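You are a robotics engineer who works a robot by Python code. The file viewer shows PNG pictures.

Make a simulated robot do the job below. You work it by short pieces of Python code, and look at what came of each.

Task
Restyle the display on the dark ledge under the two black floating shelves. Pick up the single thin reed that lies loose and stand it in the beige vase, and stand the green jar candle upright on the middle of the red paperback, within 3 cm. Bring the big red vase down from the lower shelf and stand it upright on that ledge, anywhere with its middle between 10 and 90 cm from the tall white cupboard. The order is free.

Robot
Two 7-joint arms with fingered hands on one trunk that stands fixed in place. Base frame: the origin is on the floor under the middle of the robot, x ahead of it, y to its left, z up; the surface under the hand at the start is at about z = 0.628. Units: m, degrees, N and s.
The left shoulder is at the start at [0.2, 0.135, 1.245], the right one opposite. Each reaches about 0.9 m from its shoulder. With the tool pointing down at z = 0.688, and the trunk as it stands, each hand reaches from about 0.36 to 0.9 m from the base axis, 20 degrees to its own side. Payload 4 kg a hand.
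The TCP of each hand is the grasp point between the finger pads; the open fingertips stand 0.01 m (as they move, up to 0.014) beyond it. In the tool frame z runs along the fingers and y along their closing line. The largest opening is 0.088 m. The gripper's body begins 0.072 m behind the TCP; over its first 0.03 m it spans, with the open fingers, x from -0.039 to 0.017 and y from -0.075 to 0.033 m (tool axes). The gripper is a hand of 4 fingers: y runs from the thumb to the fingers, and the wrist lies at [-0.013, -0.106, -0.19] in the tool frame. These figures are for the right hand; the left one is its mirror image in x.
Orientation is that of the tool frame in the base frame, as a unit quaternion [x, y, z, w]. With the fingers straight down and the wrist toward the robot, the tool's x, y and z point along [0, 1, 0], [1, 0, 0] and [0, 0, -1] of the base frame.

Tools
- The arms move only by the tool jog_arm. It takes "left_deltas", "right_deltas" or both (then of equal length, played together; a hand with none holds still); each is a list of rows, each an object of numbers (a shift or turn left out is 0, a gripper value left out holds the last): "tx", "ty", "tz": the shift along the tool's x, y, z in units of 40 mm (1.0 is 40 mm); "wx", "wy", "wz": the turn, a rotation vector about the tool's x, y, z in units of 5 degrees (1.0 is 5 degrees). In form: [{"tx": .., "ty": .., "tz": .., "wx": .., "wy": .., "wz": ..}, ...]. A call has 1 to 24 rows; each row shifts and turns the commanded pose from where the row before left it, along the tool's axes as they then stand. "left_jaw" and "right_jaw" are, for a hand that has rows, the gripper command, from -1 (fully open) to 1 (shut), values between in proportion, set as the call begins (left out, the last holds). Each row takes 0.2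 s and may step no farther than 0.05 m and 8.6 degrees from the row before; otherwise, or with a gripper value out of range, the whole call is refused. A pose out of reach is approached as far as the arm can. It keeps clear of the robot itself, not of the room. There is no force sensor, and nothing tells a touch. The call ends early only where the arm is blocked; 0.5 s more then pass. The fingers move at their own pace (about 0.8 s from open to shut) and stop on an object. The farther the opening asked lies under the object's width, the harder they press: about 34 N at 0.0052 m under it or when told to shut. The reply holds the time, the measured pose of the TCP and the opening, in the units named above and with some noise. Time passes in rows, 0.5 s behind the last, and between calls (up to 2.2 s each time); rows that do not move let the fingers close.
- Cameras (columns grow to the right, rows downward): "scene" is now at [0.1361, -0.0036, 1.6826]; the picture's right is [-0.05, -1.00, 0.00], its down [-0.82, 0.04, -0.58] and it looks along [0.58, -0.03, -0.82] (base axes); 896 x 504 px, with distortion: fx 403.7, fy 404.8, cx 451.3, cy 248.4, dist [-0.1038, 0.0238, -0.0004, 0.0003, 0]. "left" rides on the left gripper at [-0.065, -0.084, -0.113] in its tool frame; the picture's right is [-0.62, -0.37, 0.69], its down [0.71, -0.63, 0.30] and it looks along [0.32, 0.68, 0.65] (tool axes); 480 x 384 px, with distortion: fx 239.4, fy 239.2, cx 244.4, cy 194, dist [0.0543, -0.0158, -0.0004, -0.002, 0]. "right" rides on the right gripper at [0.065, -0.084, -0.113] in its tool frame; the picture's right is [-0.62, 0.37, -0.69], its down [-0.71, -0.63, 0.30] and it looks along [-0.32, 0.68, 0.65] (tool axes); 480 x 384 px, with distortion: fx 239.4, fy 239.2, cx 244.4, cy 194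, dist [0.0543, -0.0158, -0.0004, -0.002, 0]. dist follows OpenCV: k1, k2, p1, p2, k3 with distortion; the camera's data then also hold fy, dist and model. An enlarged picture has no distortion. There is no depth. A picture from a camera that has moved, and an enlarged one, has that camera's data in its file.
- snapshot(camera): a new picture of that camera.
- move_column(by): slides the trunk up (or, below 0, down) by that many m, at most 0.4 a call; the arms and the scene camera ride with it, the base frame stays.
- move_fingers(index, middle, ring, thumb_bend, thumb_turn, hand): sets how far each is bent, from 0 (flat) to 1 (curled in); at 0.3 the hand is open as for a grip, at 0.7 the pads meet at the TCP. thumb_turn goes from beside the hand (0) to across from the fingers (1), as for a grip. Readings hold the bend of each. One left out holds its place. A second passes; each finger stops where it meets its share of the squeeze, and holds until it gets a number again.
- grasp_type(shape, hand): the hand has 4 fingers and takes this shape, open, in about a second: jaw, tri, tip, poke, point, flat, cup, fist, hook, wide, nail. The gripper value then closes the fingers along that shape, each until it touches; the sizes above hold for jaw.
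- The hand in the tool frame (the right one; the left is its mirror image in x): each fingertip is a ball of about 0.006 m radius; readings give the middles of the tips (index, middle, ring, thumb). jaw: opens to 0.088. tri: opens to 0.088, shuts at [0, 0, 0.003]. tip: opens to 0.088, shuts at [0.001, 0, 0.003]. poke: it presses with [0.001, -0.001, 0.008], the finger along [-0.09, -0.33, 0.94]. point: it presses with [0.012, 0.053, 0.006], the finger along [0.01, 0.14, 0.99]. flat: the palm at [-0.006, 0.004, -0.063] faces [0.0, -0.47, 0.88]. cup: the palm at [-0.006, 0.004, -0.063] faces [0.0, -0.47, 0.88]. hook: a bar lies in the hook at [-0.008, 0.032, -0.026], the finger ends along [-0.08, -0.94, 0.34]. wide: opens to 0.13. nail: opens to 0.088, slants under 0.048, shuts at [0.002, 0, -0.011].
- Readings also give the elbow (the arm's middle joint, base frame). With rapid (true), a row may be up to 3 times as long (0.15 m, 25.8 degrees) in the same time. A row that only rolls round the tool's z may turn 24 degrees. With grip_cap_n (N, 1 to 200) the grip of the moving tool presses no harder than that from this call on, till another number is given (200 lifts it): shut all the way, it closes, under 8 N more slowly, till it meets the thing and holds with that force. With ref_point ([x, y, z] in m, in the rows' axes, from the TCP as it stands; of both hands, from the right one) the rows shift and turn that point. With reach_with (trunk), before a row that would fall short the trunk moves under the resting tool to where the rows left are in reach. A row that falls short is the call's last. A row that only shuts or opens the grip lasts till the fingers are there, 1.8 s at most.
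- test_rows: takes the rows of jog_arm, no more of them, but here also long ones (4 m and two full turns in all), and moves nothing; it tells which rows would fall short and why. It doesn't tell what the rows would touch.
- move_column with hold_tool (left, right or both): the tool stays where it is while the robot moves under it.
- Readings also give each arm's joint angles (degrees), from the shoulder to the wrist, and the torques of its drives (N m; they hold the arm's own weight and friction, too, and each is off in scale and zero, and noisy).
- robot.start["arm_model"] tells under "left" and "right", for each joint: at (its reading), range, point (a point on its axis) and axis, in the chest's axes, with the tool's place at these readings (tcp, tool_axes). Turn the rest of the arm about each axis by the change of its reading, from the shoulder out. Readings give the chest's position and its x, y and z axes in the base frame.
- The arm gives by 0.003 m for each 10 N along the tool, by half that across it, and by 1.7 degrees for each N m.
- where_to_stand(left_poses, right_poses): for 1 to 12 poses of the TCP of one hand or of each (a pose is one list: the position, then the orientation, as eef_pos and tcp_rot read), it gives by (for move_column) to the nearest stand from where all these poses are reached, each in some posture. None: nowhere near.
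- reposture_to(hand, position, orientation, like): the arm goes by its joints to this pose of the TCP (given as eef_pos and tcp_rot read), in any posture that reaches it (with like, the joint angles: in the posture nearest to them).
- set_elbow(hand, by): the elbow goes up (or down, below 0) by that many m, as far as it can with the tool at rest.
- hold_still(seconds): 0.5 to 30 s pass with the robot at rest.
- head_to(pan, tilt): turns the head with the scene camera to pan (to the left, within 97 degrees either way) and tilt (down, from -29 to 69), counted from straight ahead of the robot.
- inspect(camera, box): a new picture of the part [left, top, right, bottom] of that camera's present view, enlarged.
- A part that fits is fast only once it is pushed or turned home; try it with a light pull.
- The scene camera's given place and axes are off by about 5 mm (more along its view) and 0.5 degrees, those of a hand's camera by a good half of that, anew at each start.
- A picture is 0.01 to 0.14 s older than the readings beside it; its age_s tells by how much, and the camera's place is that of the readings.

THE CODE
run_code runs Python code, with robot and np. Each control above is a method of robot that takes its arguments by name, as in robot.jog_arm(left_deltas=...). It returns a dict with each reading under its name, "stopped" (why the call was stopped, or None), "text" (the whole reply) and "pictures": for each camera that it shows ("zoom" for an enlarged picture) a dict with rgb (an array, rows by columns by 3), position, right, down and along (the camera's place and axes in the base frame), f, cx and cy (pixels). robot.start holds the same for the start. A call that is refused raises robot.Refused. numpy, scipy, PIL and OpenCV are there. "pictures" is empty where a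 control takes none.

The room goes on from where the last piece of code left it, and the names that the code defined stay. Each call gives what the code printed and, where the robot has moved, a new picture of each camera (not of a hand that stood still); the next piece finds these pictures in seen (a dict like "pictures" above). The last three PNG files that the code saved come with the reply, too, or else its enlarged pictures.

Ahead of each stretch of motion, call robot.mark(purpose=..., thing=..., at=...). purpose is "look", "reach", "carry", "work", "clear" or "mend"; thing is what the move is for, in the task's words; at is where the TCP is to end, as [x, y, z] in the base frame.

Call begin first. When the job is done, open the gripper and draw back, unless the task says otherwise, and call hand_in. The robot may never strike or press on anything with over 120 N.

Request:
begin()

```text
The code runs in /workdir/runs/start0.
time: 0.0
left_eef_pos: [0.562, 0.1147, 1.5411]
left_tcp_rot: [0.707, 0.708, -0.001, -0.001]
left_opening: 0.0873
left_shape: jaw
left_bend: [0.3, 0.3, 0.3, 0.3, 0.97]
left_fingertips: [[-0.0052, 0.0491, 0.0021], [0.0094, 0.0497, 0.0035], [0.0236, 0.0498, -0.0003], [0.0001, -0.0498, 0.001]]
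left_joint angles: [-0.9, -12.4, 0.7, 85.6, -0.9, 69.8, 1.6]
left_joint torques: [0.03, -3.9, 0.41, -4.69, 0.01, -0.47, -0.06]
left_elbow: [0.1568, 0.1325, 1.6051]
right_eef_pos: [0.5545, -0.3043, 1.4809]
right_tcp_rot: [0.707, 0.707, -0.001, -0.001]
right_opening: 0.0877
right_shape: jaw
right_bend: [0.3, 0.3, 0.3, 0.3, 0.97]
right_fingertips: [[0.0049, 0.049, 0.0021], [-0.0091, 0.0501, 0.0029], [-0.023, 0.0506, 0.0001], [0.0002, -0.0496, 0.0012]]
right_joint angles: [30.2, -7.1, -5.5, 92.1, 22.0, 65.3, -39.8]
right_joint torques: [-0.17, -4.23, 0.34, -4.92, 0.22, -0.5, 0.14]
right_elbow: [0.1935, -0.1347, 1.6079]
trunk travel left (down, up): [-0.7, 0.07]
chest position: [0.2016, -0.0011, 1.2445]
chest axes: [[1.0, 0.0, -0.001], [0.0, 1.0, 0.0001], [0.001, -0.0001, 1.0]]
head pan, tilt: [-2.6, 54.7]
at 0 s; pictures: scene, right, left
```

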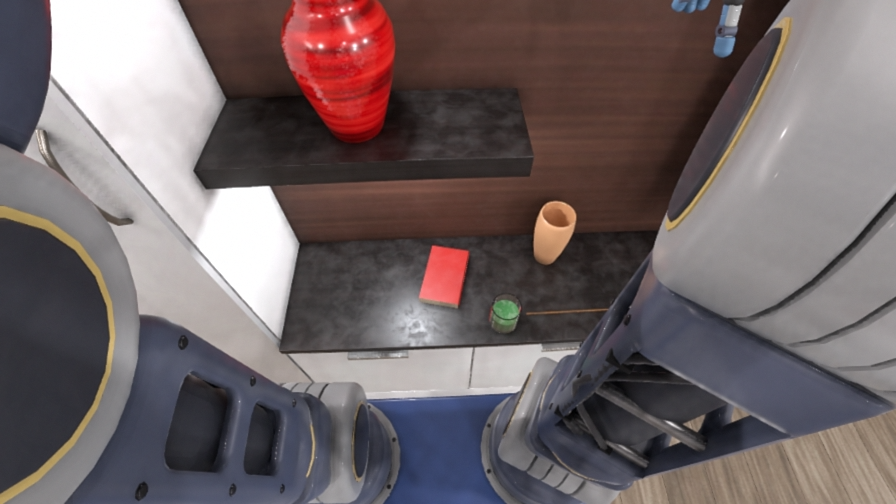

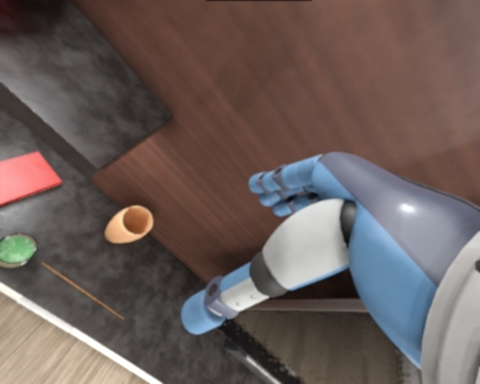

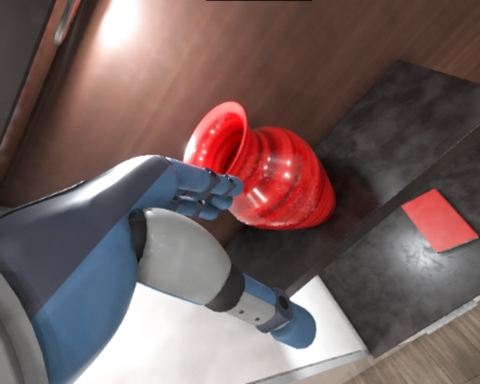

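```python
import numpy as np, cv2, json
from PIL import Image
s=robot.start
for k,v in s.items():
    if k=='pictures':
        for c,p in v.items():
            print(c,{a:(b if a!='rgb' else b.shape) for a,b in p.items()})
    elif k!='text': print(k,v)
```

```text
stopped None
time 0.0
left_eef_pos [0.562, 0.1147, 1.5411]
left_tcp_rot [0.707, 0.708, -0.001, -0.001]
left_opening 0.0873
left_shape jaw
left_bend [0.3, 0.3, 0.3, 0.3, 0.97]
left_fingertips [[-0.0052, 0.0491, 0.0021], [0.0094, 0.0497, 0.0035], [0.0236, 0.0498, -0.0003], [0.0001, -0.0498, 0.001]]
left_joint angles [-0.9, -12.4, 0.7, 85.6, -0.9, 69.8, 1.6]
left_joint torques [0.03, -3.9, 0.41, -4.69, 0.01, -0.47, -0.06]
left_elbow [0.1568, 0.1325, 1.6051]
right_eef_pos [0.5545, -0.3043, 1.4809]
right_tcp_rot [0.707, 0.707, -0.001, -0.001]
right_opening 0.0877
right_shape jaw
right_bend [0.3, 0.3, 0.3, 0.3, 0.97]
right_fingertips [[0.0049, 0.049, 0.0021], [-0.0091, 0.0501, 0.0029], [-0.023, 0.0506, 0.0001], [0.0002, -0.0496, 0.0012]]
right_joint angles [30.2, -7.1, -5.5, 92.1, 22.0, 65.3, -39.8]
right_joint torques [-0.17, -4.23, 0.34, -4.92, 0.22, -0.5, 0.14]
right_elbow [0.1935, -0.1347, 1.6079]
trunk travel left (down, up) [-0.7, 0.07]
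chest position [0.2016, -0.0011, 1.2445]
chest axes [[1.0, 0.0, -0.001], [0.0, 1.0, 0.0001], [0.001, -0.0001, 1.0]]
head pan, tilt [-2.6, 54.7]
scene {'position': array([ 0.1361, -0.0036,  1.6826]), 'right': array([-0.0462, -0.9989,  0.    ]), 'down': array([-0.8159,  0.0377, -0.577 ]), 'along': array([ 0.5764, -0.0266, -0.8168]), 'f': 403.7, 'cx': 451.3, 'cy': 248.4, 'fy': 404.8, 'dist': array([-0.1038,  0.0238, -0.0004,  0.0003,  0.    ]), 'model': 'radial', 'age_s': 0.025, 'rgb': (504, 896, 3)}
right {'position': array([ 0.4709, -0.2409,  1.5938]), 'right': array([ 0.3697, -0.6203,  0.6917]), 'down': array([-0.631 , -0.714 , -0.3031]), 'along': array([ 0.682 , -0.3245, -0.6555]), 'f': 239.4, 'cx': 244.4, 'cy': 194.0, 'fy': 239.2, 'dist': array([ 0.0543, -0.0158, -0.0004, -0.002 ,  0.    ]), 'model': 'radial', 'age_s': 0.043, 'rgb': (384, 480, 3)}
left {'position': array([0.4761, 0.0499, 1.6545]), 'right': array([-0.3697, -0.6194, -0.6926]), 'down': array([-0.6299,  0.715 , -0.3032]), 'along': array([ 0.6831,  0.3242, -0.6545]), 'f': 239.4, 'cx': 244.4, 'cy': 194.0, 'fy': 239.2, 'dist': array([ 0.0543, -0.0158, -0.0004, -0.002 ,  0.    ]), 'model': 'radial', 'age_s': 0.048, 'rgb': (384, 480, 3)}
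arm_model {'left': {'at': [-0.85, -12.38, 0.7, 85.61, -0.85, 69.77, 1.61], 'range': [[-124.0, 124.0], [-84.0, 118.0], [-147.0, 147.0], [2.0, 147.0], [-164.0, 164.0], [-115.0, 115.0], [-172.0, 172.0]], 'point': [[-0.0011, 0.1351, -0.1495], [-0.0013, 0.1351, 0.0005], [-0.0246, 0.1355, 0.1061], [-0.0427, 0.1353, 0.3604], [0.0444, 0.1328, 0.4254], [0.2524, 0.1271, 0.4883], [0.2945, 0.1271, 0.4324]], 'axis': [[-0.001, 0.0001, 1.0], [0.0148, 0.9999, -0.0001], [0.2153, -0.0033, -0.9765], [0.0268, 0.9996, 0.0025], [-0.9569, 0.0264, -0.2894], [0.0225, 0.9996, 0.0168], [-0.6026, 0.0001, 0.798]], 'slides': [False, False, False, False, False, False, False], 'tcp': [0.3585, 0.1145, 0.2986], 'tool_axes': [[0.0001, 1.0, -0.0001], [1.0, -0.0001, 0.001], [0.001, -0.0001, -1.0]]}, 'right': {'at': [30.19, -7.05, -5.49, 92.07, 22.05, 65.3, -39.78], 'range': [[-124.0, 124.0], [-84.0, 118.0], [-147.0, 147.0], [2.0, 147.0], [-164.0, 164.0], [-115.0, 115.0], [-172.0, 172.0]], 'point': [[-0.0011, -0.1349, -0.1495], [-0.0013, -0.1349, 0.0005], [-0.0129, -0.1282, 0.1078], [-0.0101, -0.134, 0.3627], [0.0697, -0.192, 0.4085], [0.2456, -0.3183, 0.4274], [0.2877, -0.3183, 0.3716]], 'axis': [[0.001, -0.0001, -1.0], [0.5028, 0.8644, 0.0004], [-0.1072, 0.0618, 0.9923], [0.5826, 0.8127, 0.0123], [0.809, -0.5813, 0.0873], [0.5107, 0.7686, 0.3853], [0.6025, -0.0003, -0.7981]], 'slides': [False, False, False, False, False, False, False], 'tcp': [0.3516, -0.3058, 0.2377], 'tool_axes': [[0.0, 1.0, -0.0003], [1.0, 0.0, 0.0009], [0.0009, -0.0003, -1.0]]}}
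at 0 s; pictures: none, as the robot has not moved
```

```python
Z={}
Z['a']=robot.inspect(camera='scene',box=[400,190,640,350])
Z['b']=robot.inspect(camera='scene',box=[180,0,560,220])
print(Z['a']['text'])
print({a:(b if a!='rgb' else b.shape) for a,b in Z['a']['pictures']['zoom'].items()})
```

```text
3.08 times; it has an f, cx and cy of its own
{'position': array([ 0.1361, -0.0036,  1.6826]), 'right': array([-0.0462, -0.9989,  0.    ]), 'down': array([-0.8159,  0.0377, -0.577 ]), 'along': array([ 0.5764, -0.0266, -0.8168]), 'f': 1244.2, 'cx': 228.3, 'cy': 183.8, 'age_s': 0.025, 'rgb': (506, 896, 3)}
at 0 s; pictures: 002_zoom.png, 003_zoom.png
```

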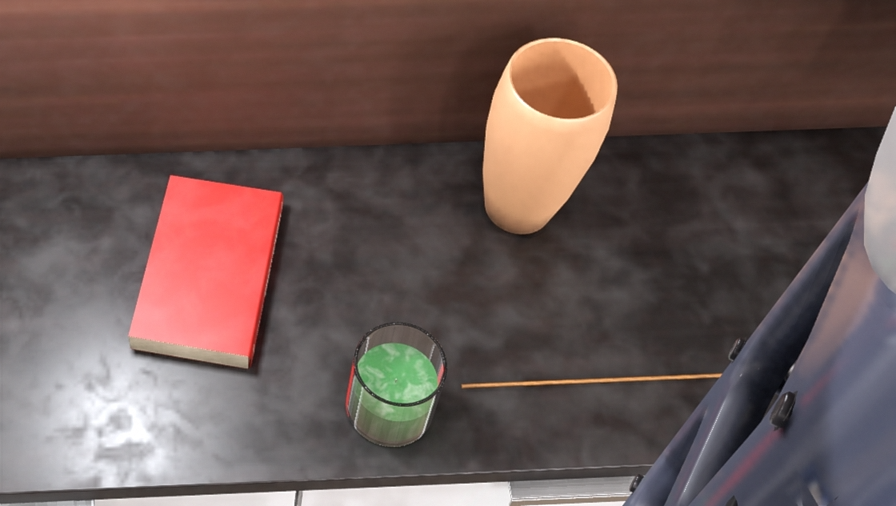

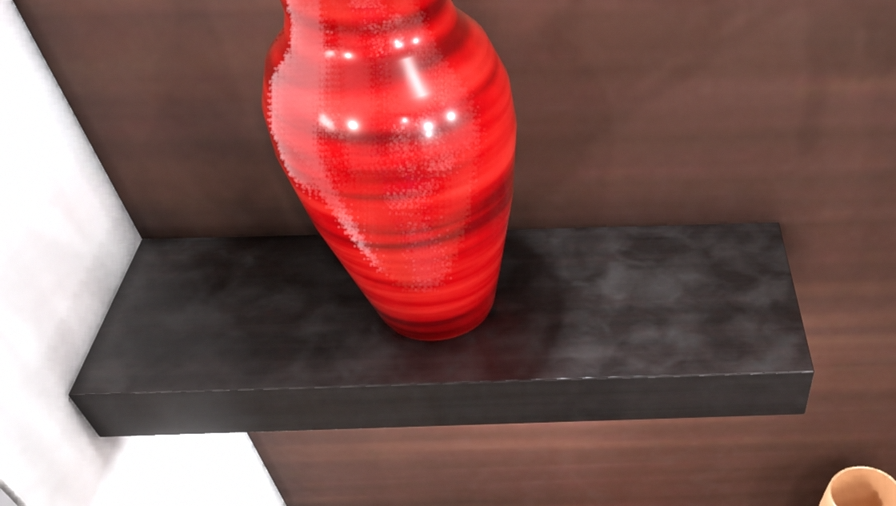

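```python
def zoom(cam,box,key=None):
    r=robot.inspect(camera=cam,box=box)
    p=r['pictures']['zoom']
    if key: Z[key]=p
    return p
Z['a']=Z['a']['pictures']['zoom']; Z['b']=Z['b']['pictures']['zoom']
zoom('right',[0,130,220,340],'r1')
zoom('left',[160,70,380,250],'l1')
zoom('left',[300,40,480,300],'l2')
for k in ['r1','l1','l2']: print(k,{a:(b if a!='rgb' else b.shape) for a,b in Z[k].items()})
```

```text
r1 {'position': array([ 0.4709, -0.2409,  1.5938]), 'right': array([ 0.3697, -0.6203,  0.6917]), 'down': array([-0.631 , -0.714 , -0.3031]), 'along': array([ 0.682 , -0.3245, -0.6555]), 'f': 443.4, 'cx': 436.5, 'cy': 117.9, 'age_s': 0.043, 'rgb': (384, 480, 3)}
l1 {'position': array([0.4761, 0.0499, 1.6545]), 'right': array([-0.3697, -0.6194, -0.6926]), 'down': array([-0.6299,  0.715 , -0.3032]), 'along': array([ 0.6831,  0.3242, -0.6545]), 'f': 515.4, 'cx': 185.8, 'cy': 263.5, 'age_s': 0.048, 'rgb': (384, 480, 3)}
l2 {'position': array([0.4761, 0.0499, 1.6545]), 'right': array([-0.3697, -0.6194, -0.6926]), 'down': array([-0.6299,  0.715 , -0.3032]), 'along': array([ 0.6831,  0.3242, -0.6545]), 'f': 359.2, 'cx': 126.3, 'cy': 226.5, 'age_s': 0.048, 'rgb': (384, 480, 3)}
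at 0 s; pictures: 004_zoom.png, 005_zoom.png, 006_zoom.png
```

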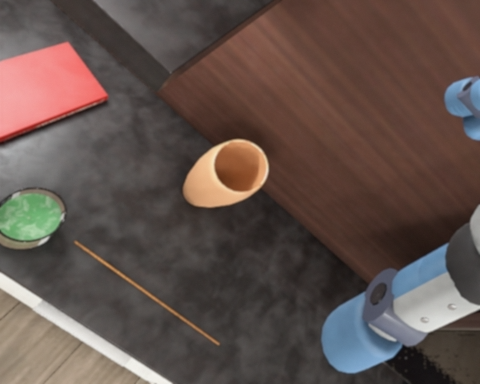

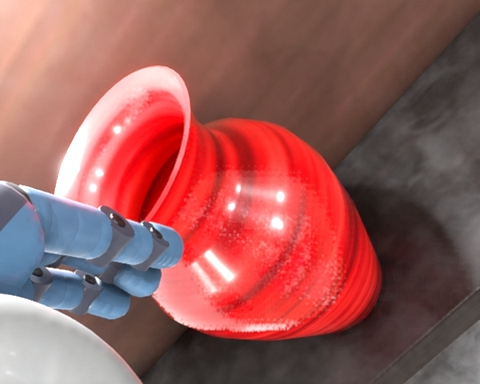

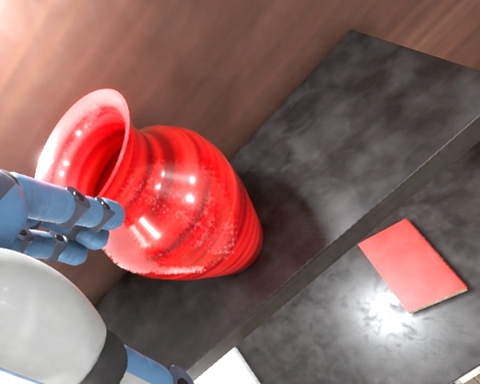

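```python
from scipy.spatial.transform import Rotation as R
from scipy.optimize import least_squares
def Rm(p): return np.array([p['right'],p['down'],p['along']],float).T
def ray(p,u,v):
    fx=p['f']; fy=p.get('fy',fx)
    if 'dist' in p and p['dist'] is not None:
        K=np.array([[fx,0,p['cx']],[0,fy,p['cy']],[0,0,1.]])
        xy=cv2.undistortPointsIter(np.array([[[u,v]]],float),K,np.array(p['dist'],float),None,None,(3,100,1e-9))[0,0]
    else: xy=[(u-p['cx'])/fx,(v-p['cy'])/fy]
    d=Rm(p)@np.array([xy[0],xy[1],1.]); return np.array(p['position'],float),d/np.linalg.norm(d)
def proj(p,X):
    X=np.atleast_2d(np.array(X,float)); c=(X-np.array(p['position']))@Rm(p)
    x=c[:,0]/c[:,2]; y=c[:,1]/c[:,2]
    fx=p['f']; fy=p.get('fy',fx)
    if 'dist' in p and p['dist'] is not None:
        k1,k2,p1,p2,k3=p['dist']; r2=x*x+y*y; g=1+k1*r2+k2*r2**2+k3*r2**3
        x,y=x*g+2*p1*x*y+p2*(r2+2*x*x), y*g+p1*(r2+2*y*y)+2*p2*x*y
    return np.stack([fx*x+p['cx'],fy*y+p['cy']],1)
def onz(p,u,v,z):
    o,d=ray(p,u,v); return o+d*(z-o[2])/d[2]
def tri(*obs):
    A=np.zeros((3,3)); b=np.zeros(3); rs=[]
    for p,u,v in obs:
        o,d=ray(p,u,v); M=np.eye(3)-np.outer(d,d); A+=M; b+=M@o; rs.append((o,M))
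    X=np.linalg.solve(A,b)
    return X.round(4),[round(float(np.linalg.norm(M@(X-o))),4) for o,M in rs]
np.set_printoptions(precision=4,suppress=True,linewidth=160)
S0=robot.start['pictures']
a,b,r1,l1,l2=[Z[k] for k in ['a','b','r1','l1','l2']]
print('book far-right',tri((a,283,193),(r1,107,96)))
print('book far-left',tri((a,170,176),(r1,68,42)), )
print('book near-left',tri((a,130,336),(l2,411,312)), )
print('book near-right',tri((a,248,355),(l2,467,288)), )
print('book far-right',tri((a,283,193),(l2,407,219),(r1,107,96)), )
print('reed left',tri((a,462,386),(r1,76,242)))
print('beige top',tri((a,564,78),(r1,240,166)))
print('shelf far right',tri((b,780,223),(l2,352,30)))
print('shelf near right',tri((b,813,371),(r1,172,74)))
print('shelf near right bottom',tri((b,805,413),(r1,158,93)))
print('candle top',tri((a,400,363),(r1,29,215)))
for n,uv in dict(ledge_back=(0,158),ledge_back2=(880,127),front=(0,492),front2=(640,466),reedL=(462,386),reedM=(720,376)).items(): print(n,onz(a,*uv,0.628))
print(onz(r1,76,242,0.63),onz(r1,219,345,0.63))
```

```text
book far-right (array([ 0.8265, -0.0966,  0.6745]), [0.0094, 0.0094])
book far-left (array([0.859 , 0.0144, 0.6637]), [0.0097, 0.0097])
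book near-left (array([0.6485, 0.0547, 0.7367]), [0.0024, 0.0024])
book near-right (array([ 0.6278, -0.0442,  0.7322]), [0.0012, 0.0012])
book far-right (array([ 0.8162, -0.0957,  0.6855]), [0.011, 0.0083, 0.01])
reed left (array([ 0.6249, -0.2476,  0.6482]), [0.0094, 0.0094])
beige top (array([ 0.805 , -0.3279,  0.8653]), [0.0076, 0.0076])
shelf far right (array([ 0.8585, -0.1704,  1.2113]), [0.0014, 0.0014])
shelf near right (array([ 0.6894, -0.1877,  1.1728]), [0.0079, 0.0079])
shelf near right bottom (array([ 0.6895, -0.1887,  1.1225]), [0.0076, 0.0076])
candle top (array([ 0.6045, -0.1773,  0.7398]), [0.009, 0.009])
ledge_back [0.9247 0.2007 0.628 ]
ledge_back2 [ 0.9225 -0.7394  0.628 ]
front [0.5567 0.1788 0.628 ]
front2 [ 0.5546 -0.3915  0.628 ]
reedL [ 0.6401 -0.2446  0.628 ]
reedM [ 0.6391 -0.4873  0.628 ]
[ 0.6224 -0.2557  0.63  ] [ 0.6196 -0.5643  0.63  ]
at 0 s; pictures: none, as the robot has not moved
```

```python
zoom('scene',[450,270,610,360],'c')
zoom('scene',[380,230,540,320],'bk')
zoom('scene',[480,190,640,280],'bv')
```

```text
at 0 s; pictures: 007_zoom.png, 008_zoom.png, 009_zoom.png
```

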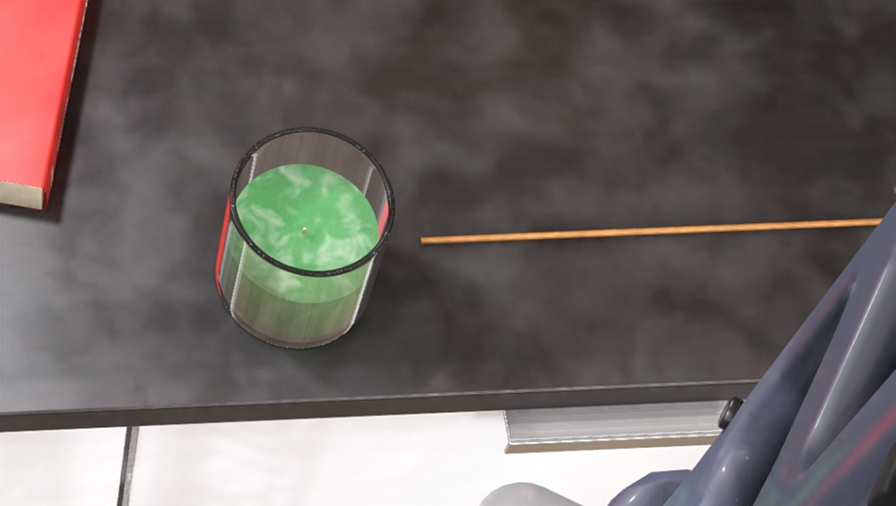

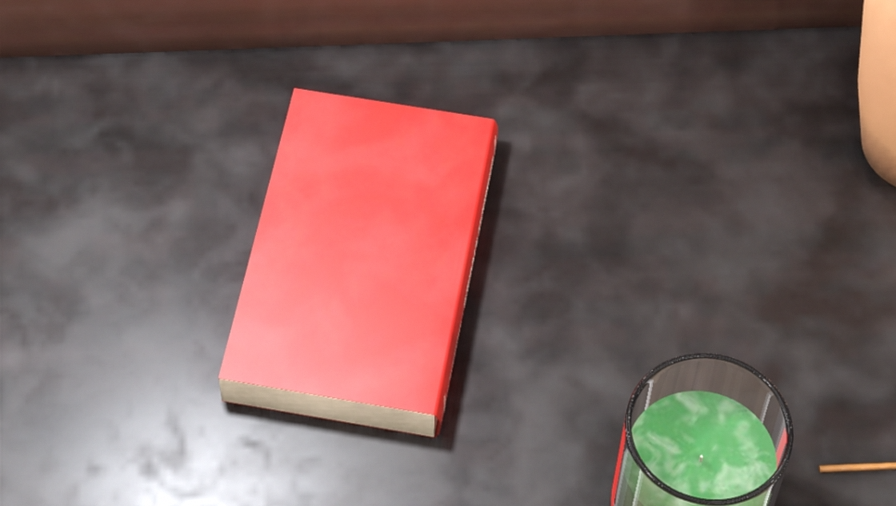

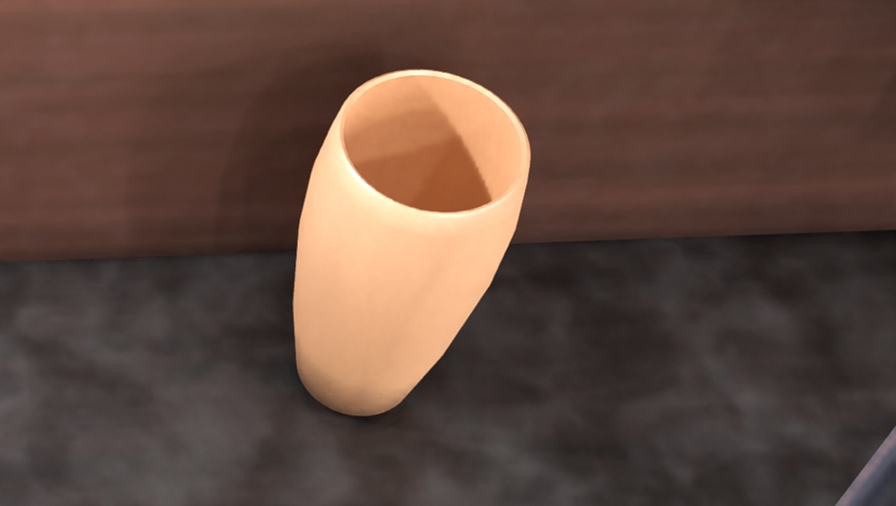

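```python
zoom('scene',[170,170,490,380],'lg')
zoom('right',[160,230,440,384],'r2')
zoom('left',[0,0,200,200],'l3')
```

```text
at 0 s; pictures: 010_zoom.png, 011_zoom.png, 012_zoom.png
```

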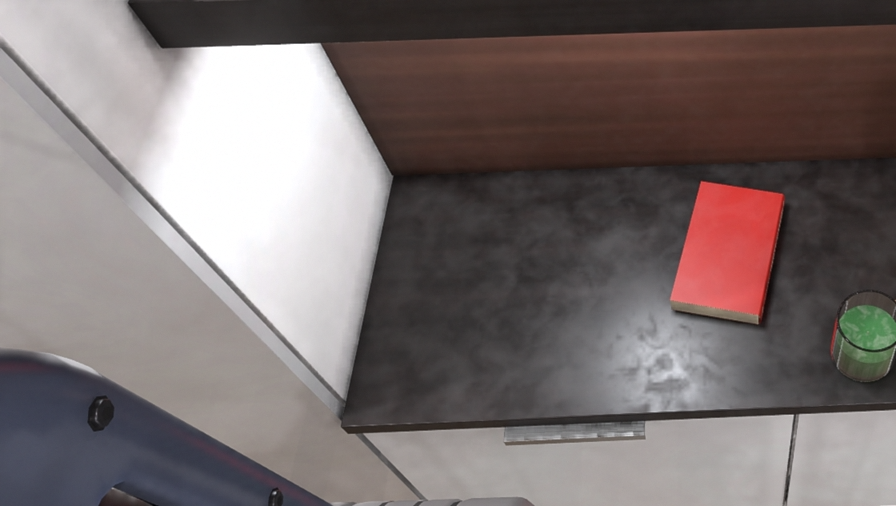

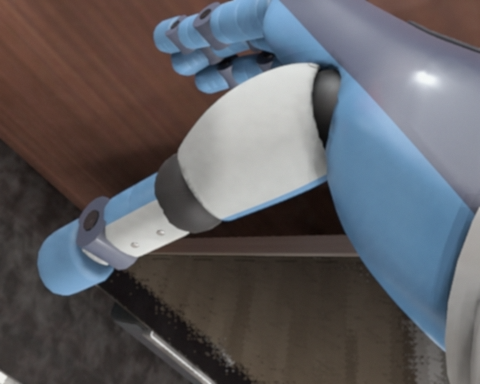

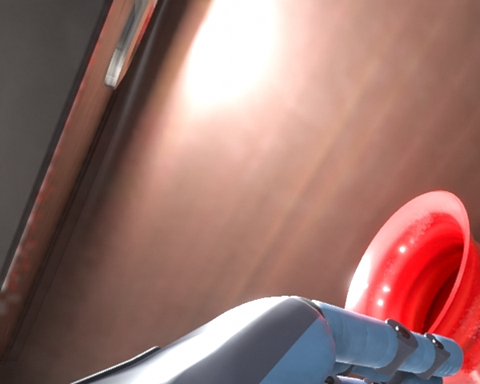

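```python
robot.mark(purpose='look',thing='big red vase and the upper shelf',at=[0.562,0.115,1.541])
r=robot.head_to(pan=5,tilt=24)
print(r['text'])
```

```text
time: 1.4
left_eef_pos: [0.5615, 0.1146, 1.5413]
left_tcp_rot: [0.707, 0.708, -0.001, -0.001]
left_opening: 0.0873
left_shape: jaw
left_bend: [0.3, 0.3, 0.3, 0.3, 0.97]
left_fingertips: [[-0.0052, 0.0491, 0.0021], [0.0094, 0.0497, 0.0035], [0.0236, 0.0498, -0.0003], [0.0001, -0.0498, 0.001]]
left_joint angles: [-0.9, -12.4, 0.7, 85.6, -0.9, 69.9, 1.6]
left_joint torques: [0.03, -3.82, 0.41, -4.67, 0.02, -0.46, -0.07]
left_elbow: [0.1568, 0.1325, 1.6051]
right_eef_pos: [0.5547, -0.3044, 1.481]
right_tcp_rot: [0.707, 0.707, -0.001, -0.001]
right_opening: 0.0877
right_shape: jaw
right_bend: [0.3, 0.3, 0.3, 0.3, 0.97]
right_fingertips: [[0.0049, 0.049, 0.0021], [-0.0091, 0.0501, 0.0029], [-0.023, 0.0506, 0.0001], [0.0002, -0.0496, 0.0012]]
right_joint angles: [30.2, -7.0, -5.5, 92.0, 22.0, 65.4, -39.7]
right_joint torques: [-0.06, -4.17, 0.36, -4.85, 0.2, -0.49, 0.13]
right_elbow: [0.1935, -0.1347, 1.6079]
trunk travel left (down, up): [-0.7, 0.07]
chest position: [0.2016, -0.0011, 1.2445]
chest axes: [[1.0, 0.0, -0.001], [0.0, 1.0, 0.0001], [0.001, -0.0001, 1.0]]
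head pan, tilt: [5.0, 24.0]
at 1 s; pictures: scene
```

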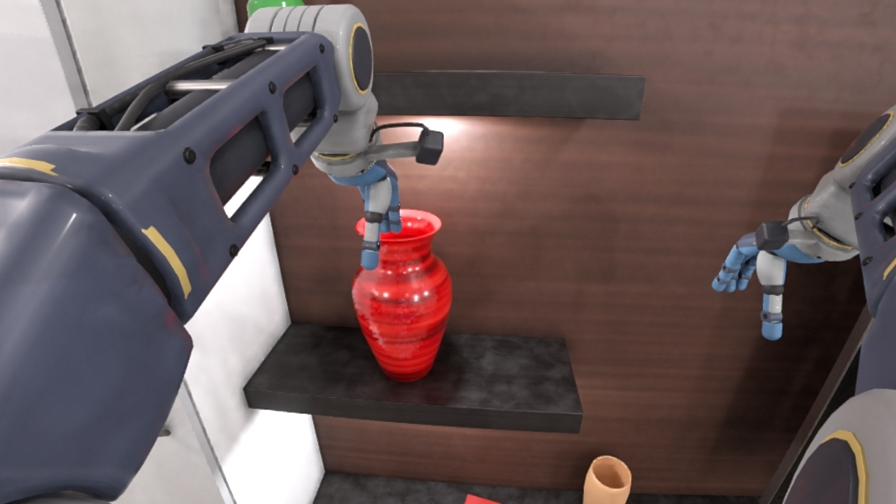

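```python
S1=seen['scene']; print({a:(b if a!='rgb' else b.shape) for a,b in S1.items()})
zoom('scene',[260,195,580,395],'v1')
zoom('scene',[330,195,490,290],'v2')
zoom('scene',[220,0,680,140],'us')
```

```text
{'position': array([0.1571, 0.0081, 1.7293]), 'right': array([ 0.0864, -0.9963, -0.0002]), 'down': array([-0.4061, -0.035 , -0.9132]), 'along': array([ 0.9097,  0.0789, -0.4076]), 'f': 403.7, 'cx': 451.3, 'cy': 248.4, 'fy': 404.8, 'dist': array([-0.1038,  0.0238, -0.0004,  0.0003,  0.    ]), 'model': 'radial', 'age_s': 0.048, 'rgb': (504, 896, 3)}
at 1 s; pictures: 015_zoom.png, 016_zoom.png, 017_zoom.png
```

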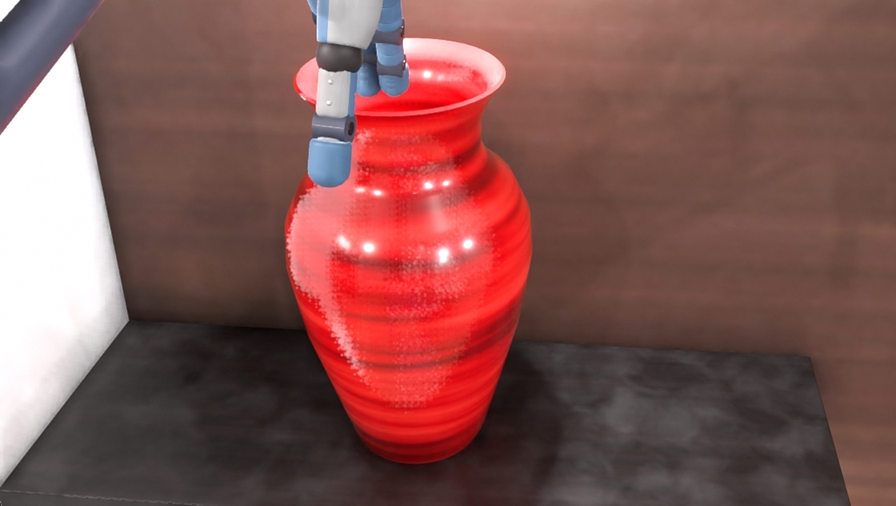

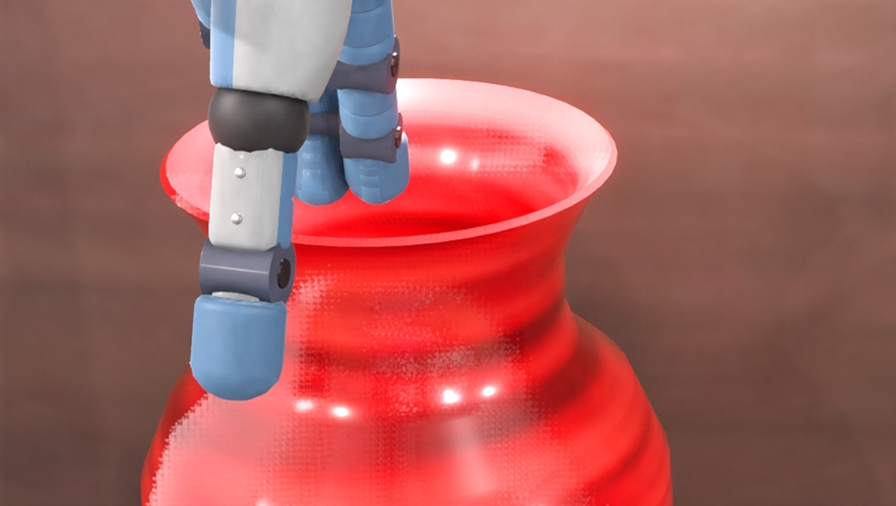

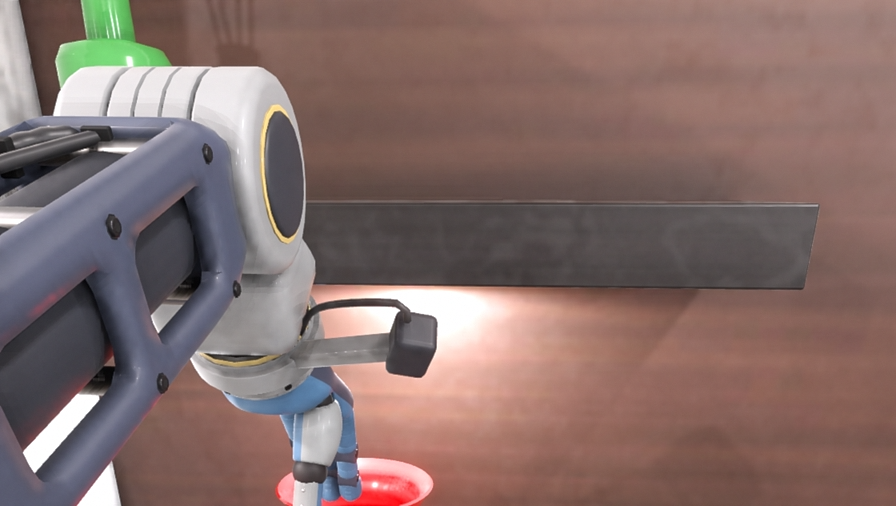

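```python
zoom('scene',[670,225,830,345],'rf')
zoom('scene',[480,325,660,504],'sr')
zoom('scene',[220,310,420,504],'sl')
```

```text
at 1 s; pictures: 018_zoom.png, 019_zoom.png, 020_zoom.png
```

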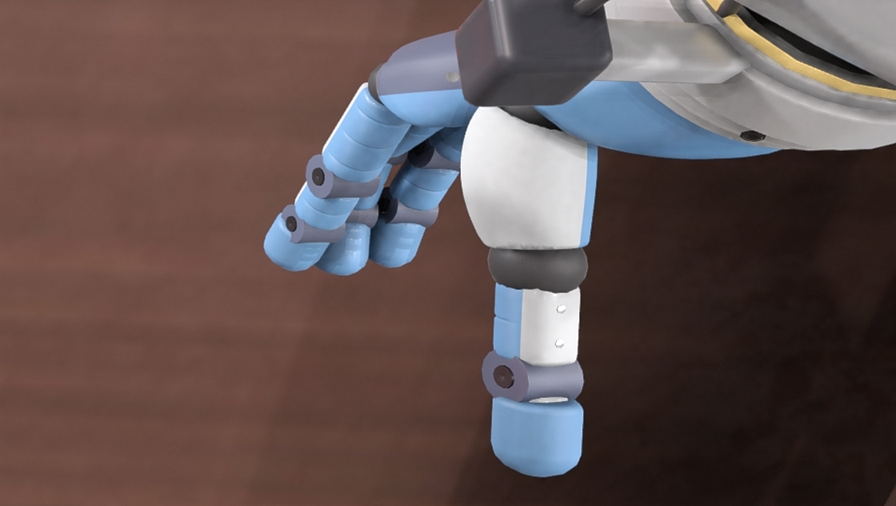

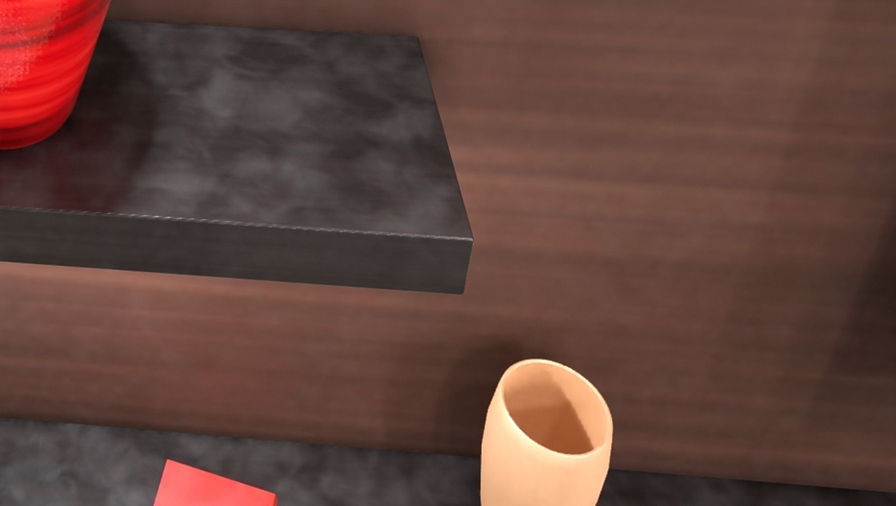

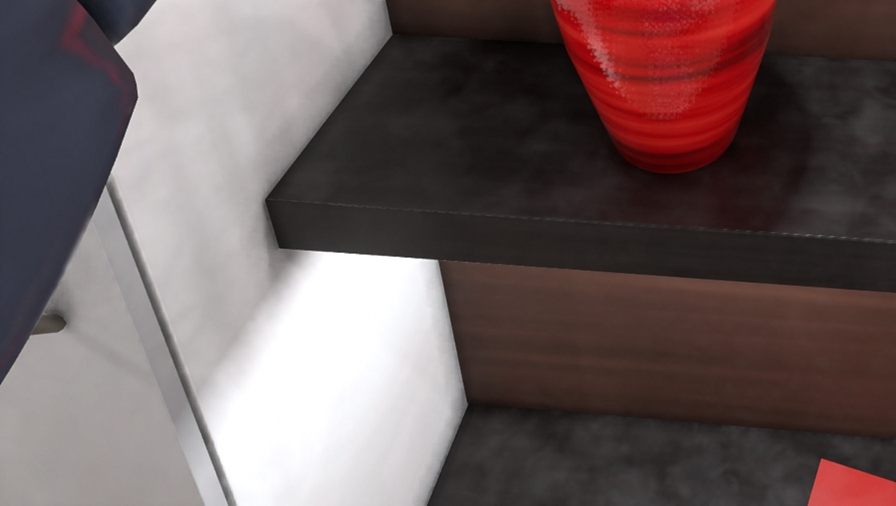

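```python
zoom('left',[385,175,480,265],'l4')
zoom('right',[0,140,100,220],'r3')
zoom('right',[0,195,160,330],'r4')
```

```text
at 1 s; pictures: 021_zoom.png, 022_zoom.png, 023_zoom.png
```

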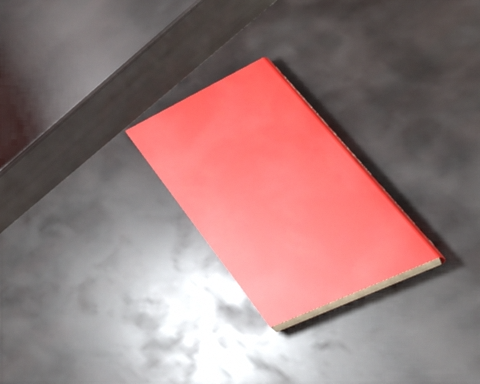

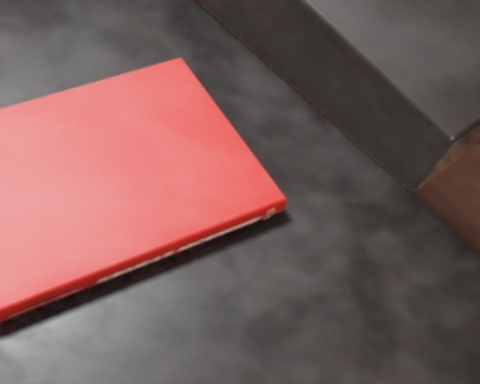

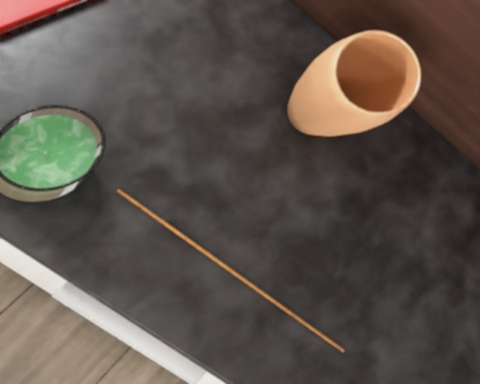

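```python
def corr(p,e):
    q=dict(p); M=Rm(p); M2=M@R.from_rotvec(e[:3]).as_matrix()
    q['position']=np.array(p['position'])+M@e[3:6]; q['right'],q['down'],q['along']=M2.T
    return q
def cam_of(k): return 'scene' if k in SC else ('left' if k[0]=='l' else 'right')
SC={'a','b','c','bk','bv','lg','v1','v2','us','rf','sr','sl'}
P0=dict(zl=0.628,xw=0.923,xf=0.555,yc=0.5,xs=0.69,zs=1.17,zb=1.12,ys=-0.19,zk=0.655,
 b1x=.86,b1y=.015,b2x=.84,b2y=-.1,b3x=.68,b3y=.05,b4x=.66,b4y=-.05,r1x=.64,r1y=-.245,r2x=.64,r2y=-.56,
 vx=.81,vy=-.33,vz=.85,wx=.61,wy=-.18,wz=.69)
def T(pos,q,t): return np.array(pos)+R.from_quat(q).apply(t)
Lp,Lq=[0.5617,0.1146,1.5412],[0.707,0.708,-0.001,-0.001]; Rp,Rq=[0.5546,-0.3043,1.481],[0.707,0.707,-0.001,-0.001]
OBS=[ # key,u,v,point fn,sigma px
('bk',294,88,lambda P:[P['b1x'],P['b1y'],P['zk']]),('bk',497,120,lambda P:[P['b2x'],P['b2y'],P['zk']]),
('bk',219,378,lambda P:[P['b3x'],P['b3y'],P['zk']]),('bk',437,415,lambda P:[P['b4x'],P['b4y'],P['zk']]),
('bk',224,402,lambda P:[P['b3x'],P['b3y'],P['zl']]),('bk',435,437,lambda P:[P['b4x'],P['b4y'],P['zl']]),
('sr',167,460,lambda P:[P['b1x'],P['b1y'],P['zk']]),('sr',276,494,lambda P:[P['b2x'],P['b2y'],P['zk']]),
('l4',125,131,lambda P:[P['b1x'],P['b1y'],P['zk']]),('l4',266,57,lambda P:[P['b2x'],P['b2y'],P['zk']]),
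('l4',273,328,lambda P:[P['b3x'],P['b3y'],P['zk']]),('l4',442,257,lambda P:[P['b4x'],P['b4y'],P['zk']]),
('r3',181,58,lambda P:[P['b1x'],P['b1y'],P['zk']]),('r3',287,200,lambda P:[P['b2x'],P['b2y'],P['zk']]),
('b',780,223,lambda P:[P['xw'],P['ys'],P['zs']]),('sr',418,37,lambda P:[P['xw'],P['ys'],P['zs']]),('l2',352,30,lambda P:[P['xw'],P['ys'],P['zs']]),
('b',813,371,lambda P:[P['xs'],P['ys'],P['zs']]),('sr',473,239,lambda P:[P['xs'],P['ys'],P['zs']]),('r3',452,140,lambda P:[P['xs'],P['ys'],P['zs']]),
('b',805,413,lambda P:[P['xs'],P['ys'],P['zb']]),('sr',464,294,lambda P:[P['xs'],P['ys'],P['zb']]),('r3',415,192,lambda P:[P['xs'],P['ys'],P['zb']]),
('b',142,238,lambda P:[P['xw'],P['yc'],P['zs']]),('sl',392,35,lambda P:[P['xw'],P['yc'],P['zs']]),
('b',70,396,lambda P:[P['xs'],P['yc'],P['zs']]),('sl',266,199,lambda P:[P['xs'],P['yc'],P['zs']]),
('b',100,436,lambda P:[P['xs'],P['yc'],P['zb']]),('sl',280,248,lambda P:[P['xs'],P['yc'],P['zb']]),
('lg',393,176,lambda P:[P['xw'],P['yc'],P['zl']]),('sl',467,404,lambda P:[P['xw'],P['yc'],P['zl']]),('l2',236,347,lambda P:[P['xw'],P['yc'],P['zl']]),
('lg',341,426,lambda P:[P['xf'],P['yc'],P['zl']]),
('c',421,241,lambda P:[P['r1x'],P['r1y'],P['zl']+.002]),('r4',118,190,lambda P:[P['r1x'],P['r1y'],P['zl']+.002]),('r4',345,351,lambda P:[P['r2x'],P['r2y'],P['zl']+.002]),
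('bv',435,141,lambda P:[P['vx'],P['vy'],P['vz']]),('sr',557,407,lambda P:[P['vx'],P['vy'],P['vz']]),('r4',378,73,lambda P:[P['vx'],P['vy'],P['vz']]),
('c',305,233,lambda P:[P['wx'],P['wy'],P['wz']]),('r4',46,151,lambda P:[P['wx'],P['wy'],P['wz']]),
]
FT=[('rf',537,444,T(Rp,Rq,[0.0002,-0.0496,0.0012])),('rf',292,246,T(Rp,Rq,[0.0049,0.049,0.0021])),
    ('v2',236,365,T(Lp,Lq,[0.0001,-0.0498,0.001])),('v2',378,178,T(Lp,Lq,[-0.0052,0.0491,0.0021]))]
names=list(P0)
def unpack(x):
    return dict(zip(names,x[:len(names)])),dict(zip(['scene','left','right'],x[len(names):].reshape(3,6)))
def res(x,show=False):
    P,E=unpack(x); o=[]
    for k,u,v,fn in OBS:
        p=corr(Z[k],E[cam_of(k)]); d=proj(p,fn(P))[0]-[u,v]; o+=list(d/2.)
        if show and np.abs(d).max()>2.5: print(k,u,v,d)
    for k,u,v,X in FT:
        p=corr(Z[k],E[cam_of(k)]); d=proj(p,X)[0]-[u,v]; o+=list(d/8.)
        if show: print('ft',k,d)
    for c,sc in [('scene',1),('left',.6),('right',.6)]:
        o+=list(E[c][:3]/np.radians(.5*sc))+list(E[c][3:]/(np.array([.005,.005,.008])*sc))
    o.append((P['zl']-0.628)/0.003)
    return np.array(o)
sol=least_squares(res,np.r_[[P0[n] for n in names],np.zeros(18)],loss='soft_l1')
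P,E=unpack(sol.x); res(sol.x,True)
sd=np.sqrt(np.diag(np.linalg.inv(sol.jac.T@sol.jac)))
print({k:(round(v,4),round(s_,4)) for (k,v),s_ in zip(P.items(),sd)})
for c in E: print(c,np.degrees(E[c][:3]),E[c][3:])
```

```text
l2 236 347 [-6.738  -9.8817]
ft rf [-11.4619  -0.0176]
ft rf [3.0115 5.1779]
ft v2 [ 5.6728 -2.6297]
ft v2 [-1.2592  1.0492]
{'zl': (np.float64(0.6274), np.float64(0.003)), 'xw': (np.float64(0.8976), np.float64(0.004)), 'xf': (np.float64(0.5362), np.float64(0.0037)), 'yc': (np.float64(0.448), np.float64(0.0027)), 'xs': (np.float64(0.6809), np.float64(0.0028)), 'zs': (np.float64(1.1701), np.float64(0.0022)), 'zb': (np.float64(1.119), np.float64(0.0025)), 'ys': (np.float64(-0.1888), np.float64(0.0016)), 'zk': (np.float64(0.6531), np.float64(0.0036)), 'b1x': (np.float64(0.8519), np.float64(0.004)), 'b1y': (np.float64(0.0149), np.float64(0.0022)), 'b2x': (np.float64(0.8254), np.float64(0.0039)), 'b2y': (np.float64(-0.0967), np.float64(0.0022)), 'b3x': (np.float64(0.6715), np.float64(0.0032)), 'b3y': (np.float64(0.0566), np.float64(0.0021)), 'b4x': (np.float64(0.6458), np.float64(0.0032)), 'b4y': (np.float64(-0.0534), np.float64(0.0021)), 'r1x': (np.float64(0.6182), np.float64(0.0032)), 'r1y': (np.float64(-0.2489), np.float64(0.0023)), 'r2x': (np.float64(0.6176), np.float64(0.0042)), 'r2y': (np.float64(-0.5606), np.float64(0.0043)), 'vx': (np.float64(0.8081), np.float64(0.0058)), 'vy': (np.float64(-0.3343), np.float64(0.0031)), 'vz': (np.float64(0.8401), np.float64(0.0072)), 'wx': (np.float64(0.6004), np.float64(0.0038)), 'wy': (np.float64(-0.1796), np.float64(0.0022)), 'wz': (np.float64(0.6837), np.float64(0.0062))}
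scene [-0.6683  0.0005 -0.0499] [ 0.007   0.0048 -0.0023]
left [ 0.1558 -0.0824  0.0009] [-0.0006 -0.0007  0.0027]
right [ 0.0957 -0.1378 -0.0065] [-0.0019  0.0004 -0.0045]
at 1 s; pictures: none, as the robot has not moved
```

```python
OBS=[o for o in OBS if not(o[0]=='l2' and o[1]==236)]
sol=least_squares(res,sol.x,loss='soft_l1'); P,E=unpack(sol.x)
def C(k): return corr(Z[k],E[cam_of(k)])
def fit_circle(obs,x0,zfix=None):
    def f(x):
        z=zfix if zfix is not None else x[3]
        o=[]
        for k,pts in obs:
            for u,v in pts:
                X=onz(C(k),u,v,z); o.append((np.hypot(X[0]-x[0],X[1]-x[1])-x[2])*1000)
        return o
    s=least_squares(f,x0); return s.x,np.round(s.fun,1)
print('red rim',fit_circle([('v2',[(617,152),(160,172),(400,78),(480,83),(560,102),(600,125),(380,246),(470,238),(560,212),(600,185),(180,205),(300,244),(185,133)]),
 ('l1',[(158,66),(185,85),(191,120),(180,165),(160,205),(120,80),(85,118),(63,160)])],[.79,.16,.07,1.5]))
print('red base',fit_circle([('b',[(440,341),(410,337),(470,333),(485,320),(392,326)]),('v1',[(415,464),(385,459),(450,457),(470,444),(365,445)])],[.79,.16,.05],P['zs']))
print('beige rim',fit_circle([('bv',[(420,69),(339,125),(531,160),(450,217),(380,76),(480,86),(515,115),(510,198),(385,200),(352,168),(350,96)]),('r4',[(378,31),(421,73),(372,114),(335,75),(350,43),(408,42),(407,104),(346,103)])],[.81,-.33,.04,.84]))
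print('beige base',fit_circle([('bv',[(362,416),(330,409),(395,407),(305,388)])],[.81,-.33,.03],P['zl']))
print('candle rim',fit_circle([('c',[(305,127),(230,195),(396,205),(320,277),(255,145),(365,145),(378,255),(255,252)]),('r4',[(55,105),(105,143),(35,190),(88,115),(85,175),(15,117)])],[.6,-.18,.04,.71]))
print('candle base',fit_circle([('c',[(298,349),(260,340),(335,341),(232,315),(360,322)])],[.6,-.18,.04],P['zl']))
us=C('us')
for uv in [(819,204),(804,289)]:
    o,d=ray(us,*uv); print('upper shelf',o+d*(P['xs']-o[0])/d[0])
```

```text
red rim (array([0.7899, 0.1475, 0.0743, 1.4744]), array([-0.1, -1.6,  1.3, -0.2, -1. , -1.1, -0.1,  0.9,  1. , -0.1, -1.5,  0.3, -1.2, -1.9, -1. ,  0.8,  0.8,  1.1, -0.2,  1.5,  2.4]))
red base (array([0.7843, 0.1446, 0.0494]), array([ 0.7, -0.8,  1.6,  0.1, -0.9, -0.9,  0.2, -0.9, -0.6,  1.3]))
beige rim (array([ 0.8134, -0.3363,  0.0472,  0.8332]), array([ 0.5,  0.1,  0.2, -0. ,  0.7, -0.9, -0.8,  0.2,  0.1, -0.8,  1.1, -0.1, -0.5,  0.1, -0.2, -2.8,  1.6, -1. ,  2.4]))
beige base (array([ 0.8152, -0.3363,  0.0335]), array([-0.1,  0.2,  0.1, -0.1]))
candle rim (array([ 0.6003, -0.1798,  0.0397,  0.7195]), array([ 0.2,  0.4, -0. ,  0.3,  0.1,  1. ,  0.7,  0.6, -0. ,  0.3, -0.9, -0.7, -0.9, -0.9]))
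candle base (array([ 0.6029, -0.1811,  0.0403]), array([-0.1,  0.4, -0.3, -0.2,  0.2]))
upper shelf [ 0.6814 -0.188   1.7184]
upper shelf [ 0.6814 -0.1889  1.6667]
at 1 s; pictures: none, as the robot has not moved
```

```python
def profile(k,pts,c):
    out=[]
    p=C(k)
    for (u,v),(u2,v2) in zip(pts[:-1],pts[1:]):
        # tangent plane from two neighbouring rays
        o,d1=ray(p,u,v); _,d2=ray(p,u2,v2); n=np.cross(d1,d2); n/=np.linalg.norm(n); d=(d1+d2)/2
        nh=np.array([n[0],n[1]]); nh/=np.linalg.norm(nh); t_=np.array([-nh[1],nh[0]])
        t=((np.array(c)-o[:2])@t_)/(d[:2]@t_); X=o+t*d
        out.append((round(X[2]-P['zs'],3),round(float(np.hypot(*(X[:2]-c))),4)))
    return out
im=Z['v1']['rgb'].astype(int); m=((im[...,0]>1.75*im[...,1]+10)&(im[...,0]>70))|((im[...,0]>200)&(im[...,0]>im[...,1]+45))
from scipy import ndimage as ndi
lab,n=ndi.label(ndi.binary_closing(m,iterations=2)); m=ndi.binary_fill_holes(lab==lab[300,400])
Rr=[(np.where(m[v])[0].max()+.5,v) for v in range(90,455,12)]; Ll=[(np.where(m[v])[0].min()-.5,v) for v in range(186,455,12)]
c=np.array([.787,.146])
print([(float(a_),float(b_)) for a_,b_ in profile('v1',Rr,c)]); print([(float(a_),float(b_)) for a_,b_ in profile('v1',Ll,c)])
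print([(float(a_),float(b_)) for a_,b_ in profile('v2',[(600,187),(585,210),(574,232),(567,255),(564,275),(565,295),(570,308),(590,325),(615,348),(640,385),(660,425),(670,455),(673,495)],c)])
v=Z['v1']['rgb'].copy(); v[m^ndi.binary_erosion(m)]=[0,255,0]; Image.fromarray(v).save('m.png')
```

```text
[(0.296, 0.0668), (0.284, 0.0598), (0.27, 0.0559), (0.26, 0.0553), (0.243, 0.0601), (0.221, 0.0781), (0.22, 0.0792), (0.212, 0.0831), (0.202, 0.0877), (0.195, 0.0902), (0.19, 0.091), (0.18, 0.0918), (0.172, 0.0921), (0.164, 0.0918), (0.156, 0.091), (0.147, 0.0895), (0.136, 0.0872), (0.123, 0.0848), (0.112, 0.0832), (0.106, 0.082), (0.094, 0.0788), (0.082, 0.0756), (0.07, 0.0723), (0.058, 0.0689), (0.049, 0.066), (0.033, 0.0612), (0.023, 0.0581), (0.008, 0.0533), (0.004, 0.0519), (-0.001, 0.0487)]
[(0.213, 0.0833), (0.205, 0.0868), (0.195, 0.0907), (0.194, 0.0911), (0.184, 0.0921), (0.176, 0.0926), (0.166, 0.0929), (0.162, 0.0927), (0.149, 0.0909), (0.141, 0.0897), (0.132, 0.088), (0.118, 0.0853), (0.109, 0.0835), (0.099, 0.0811), (0.087, 0.0776), (0.075, 0.074), (0.062, 0.0704), (0.049, 0.0667), (0.036, 0.063), (0.024, 0.0595), (0.012, 0.0551), (0.0, 0.0501)]
[(0.296, 0.0669), (0.287, 0.0616), (0.277, 0.0578), (0.267, 0.0556), (0.258, 0.055), (0.248, 0.0565), (0.233, 0.0667), (0.224, 0.0744), (0.217, 0.0791), (0.204, 0.0856), (0.193, 0.0896), (0.185, 0.0908)]
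at 1 s; pictures: m.png
```

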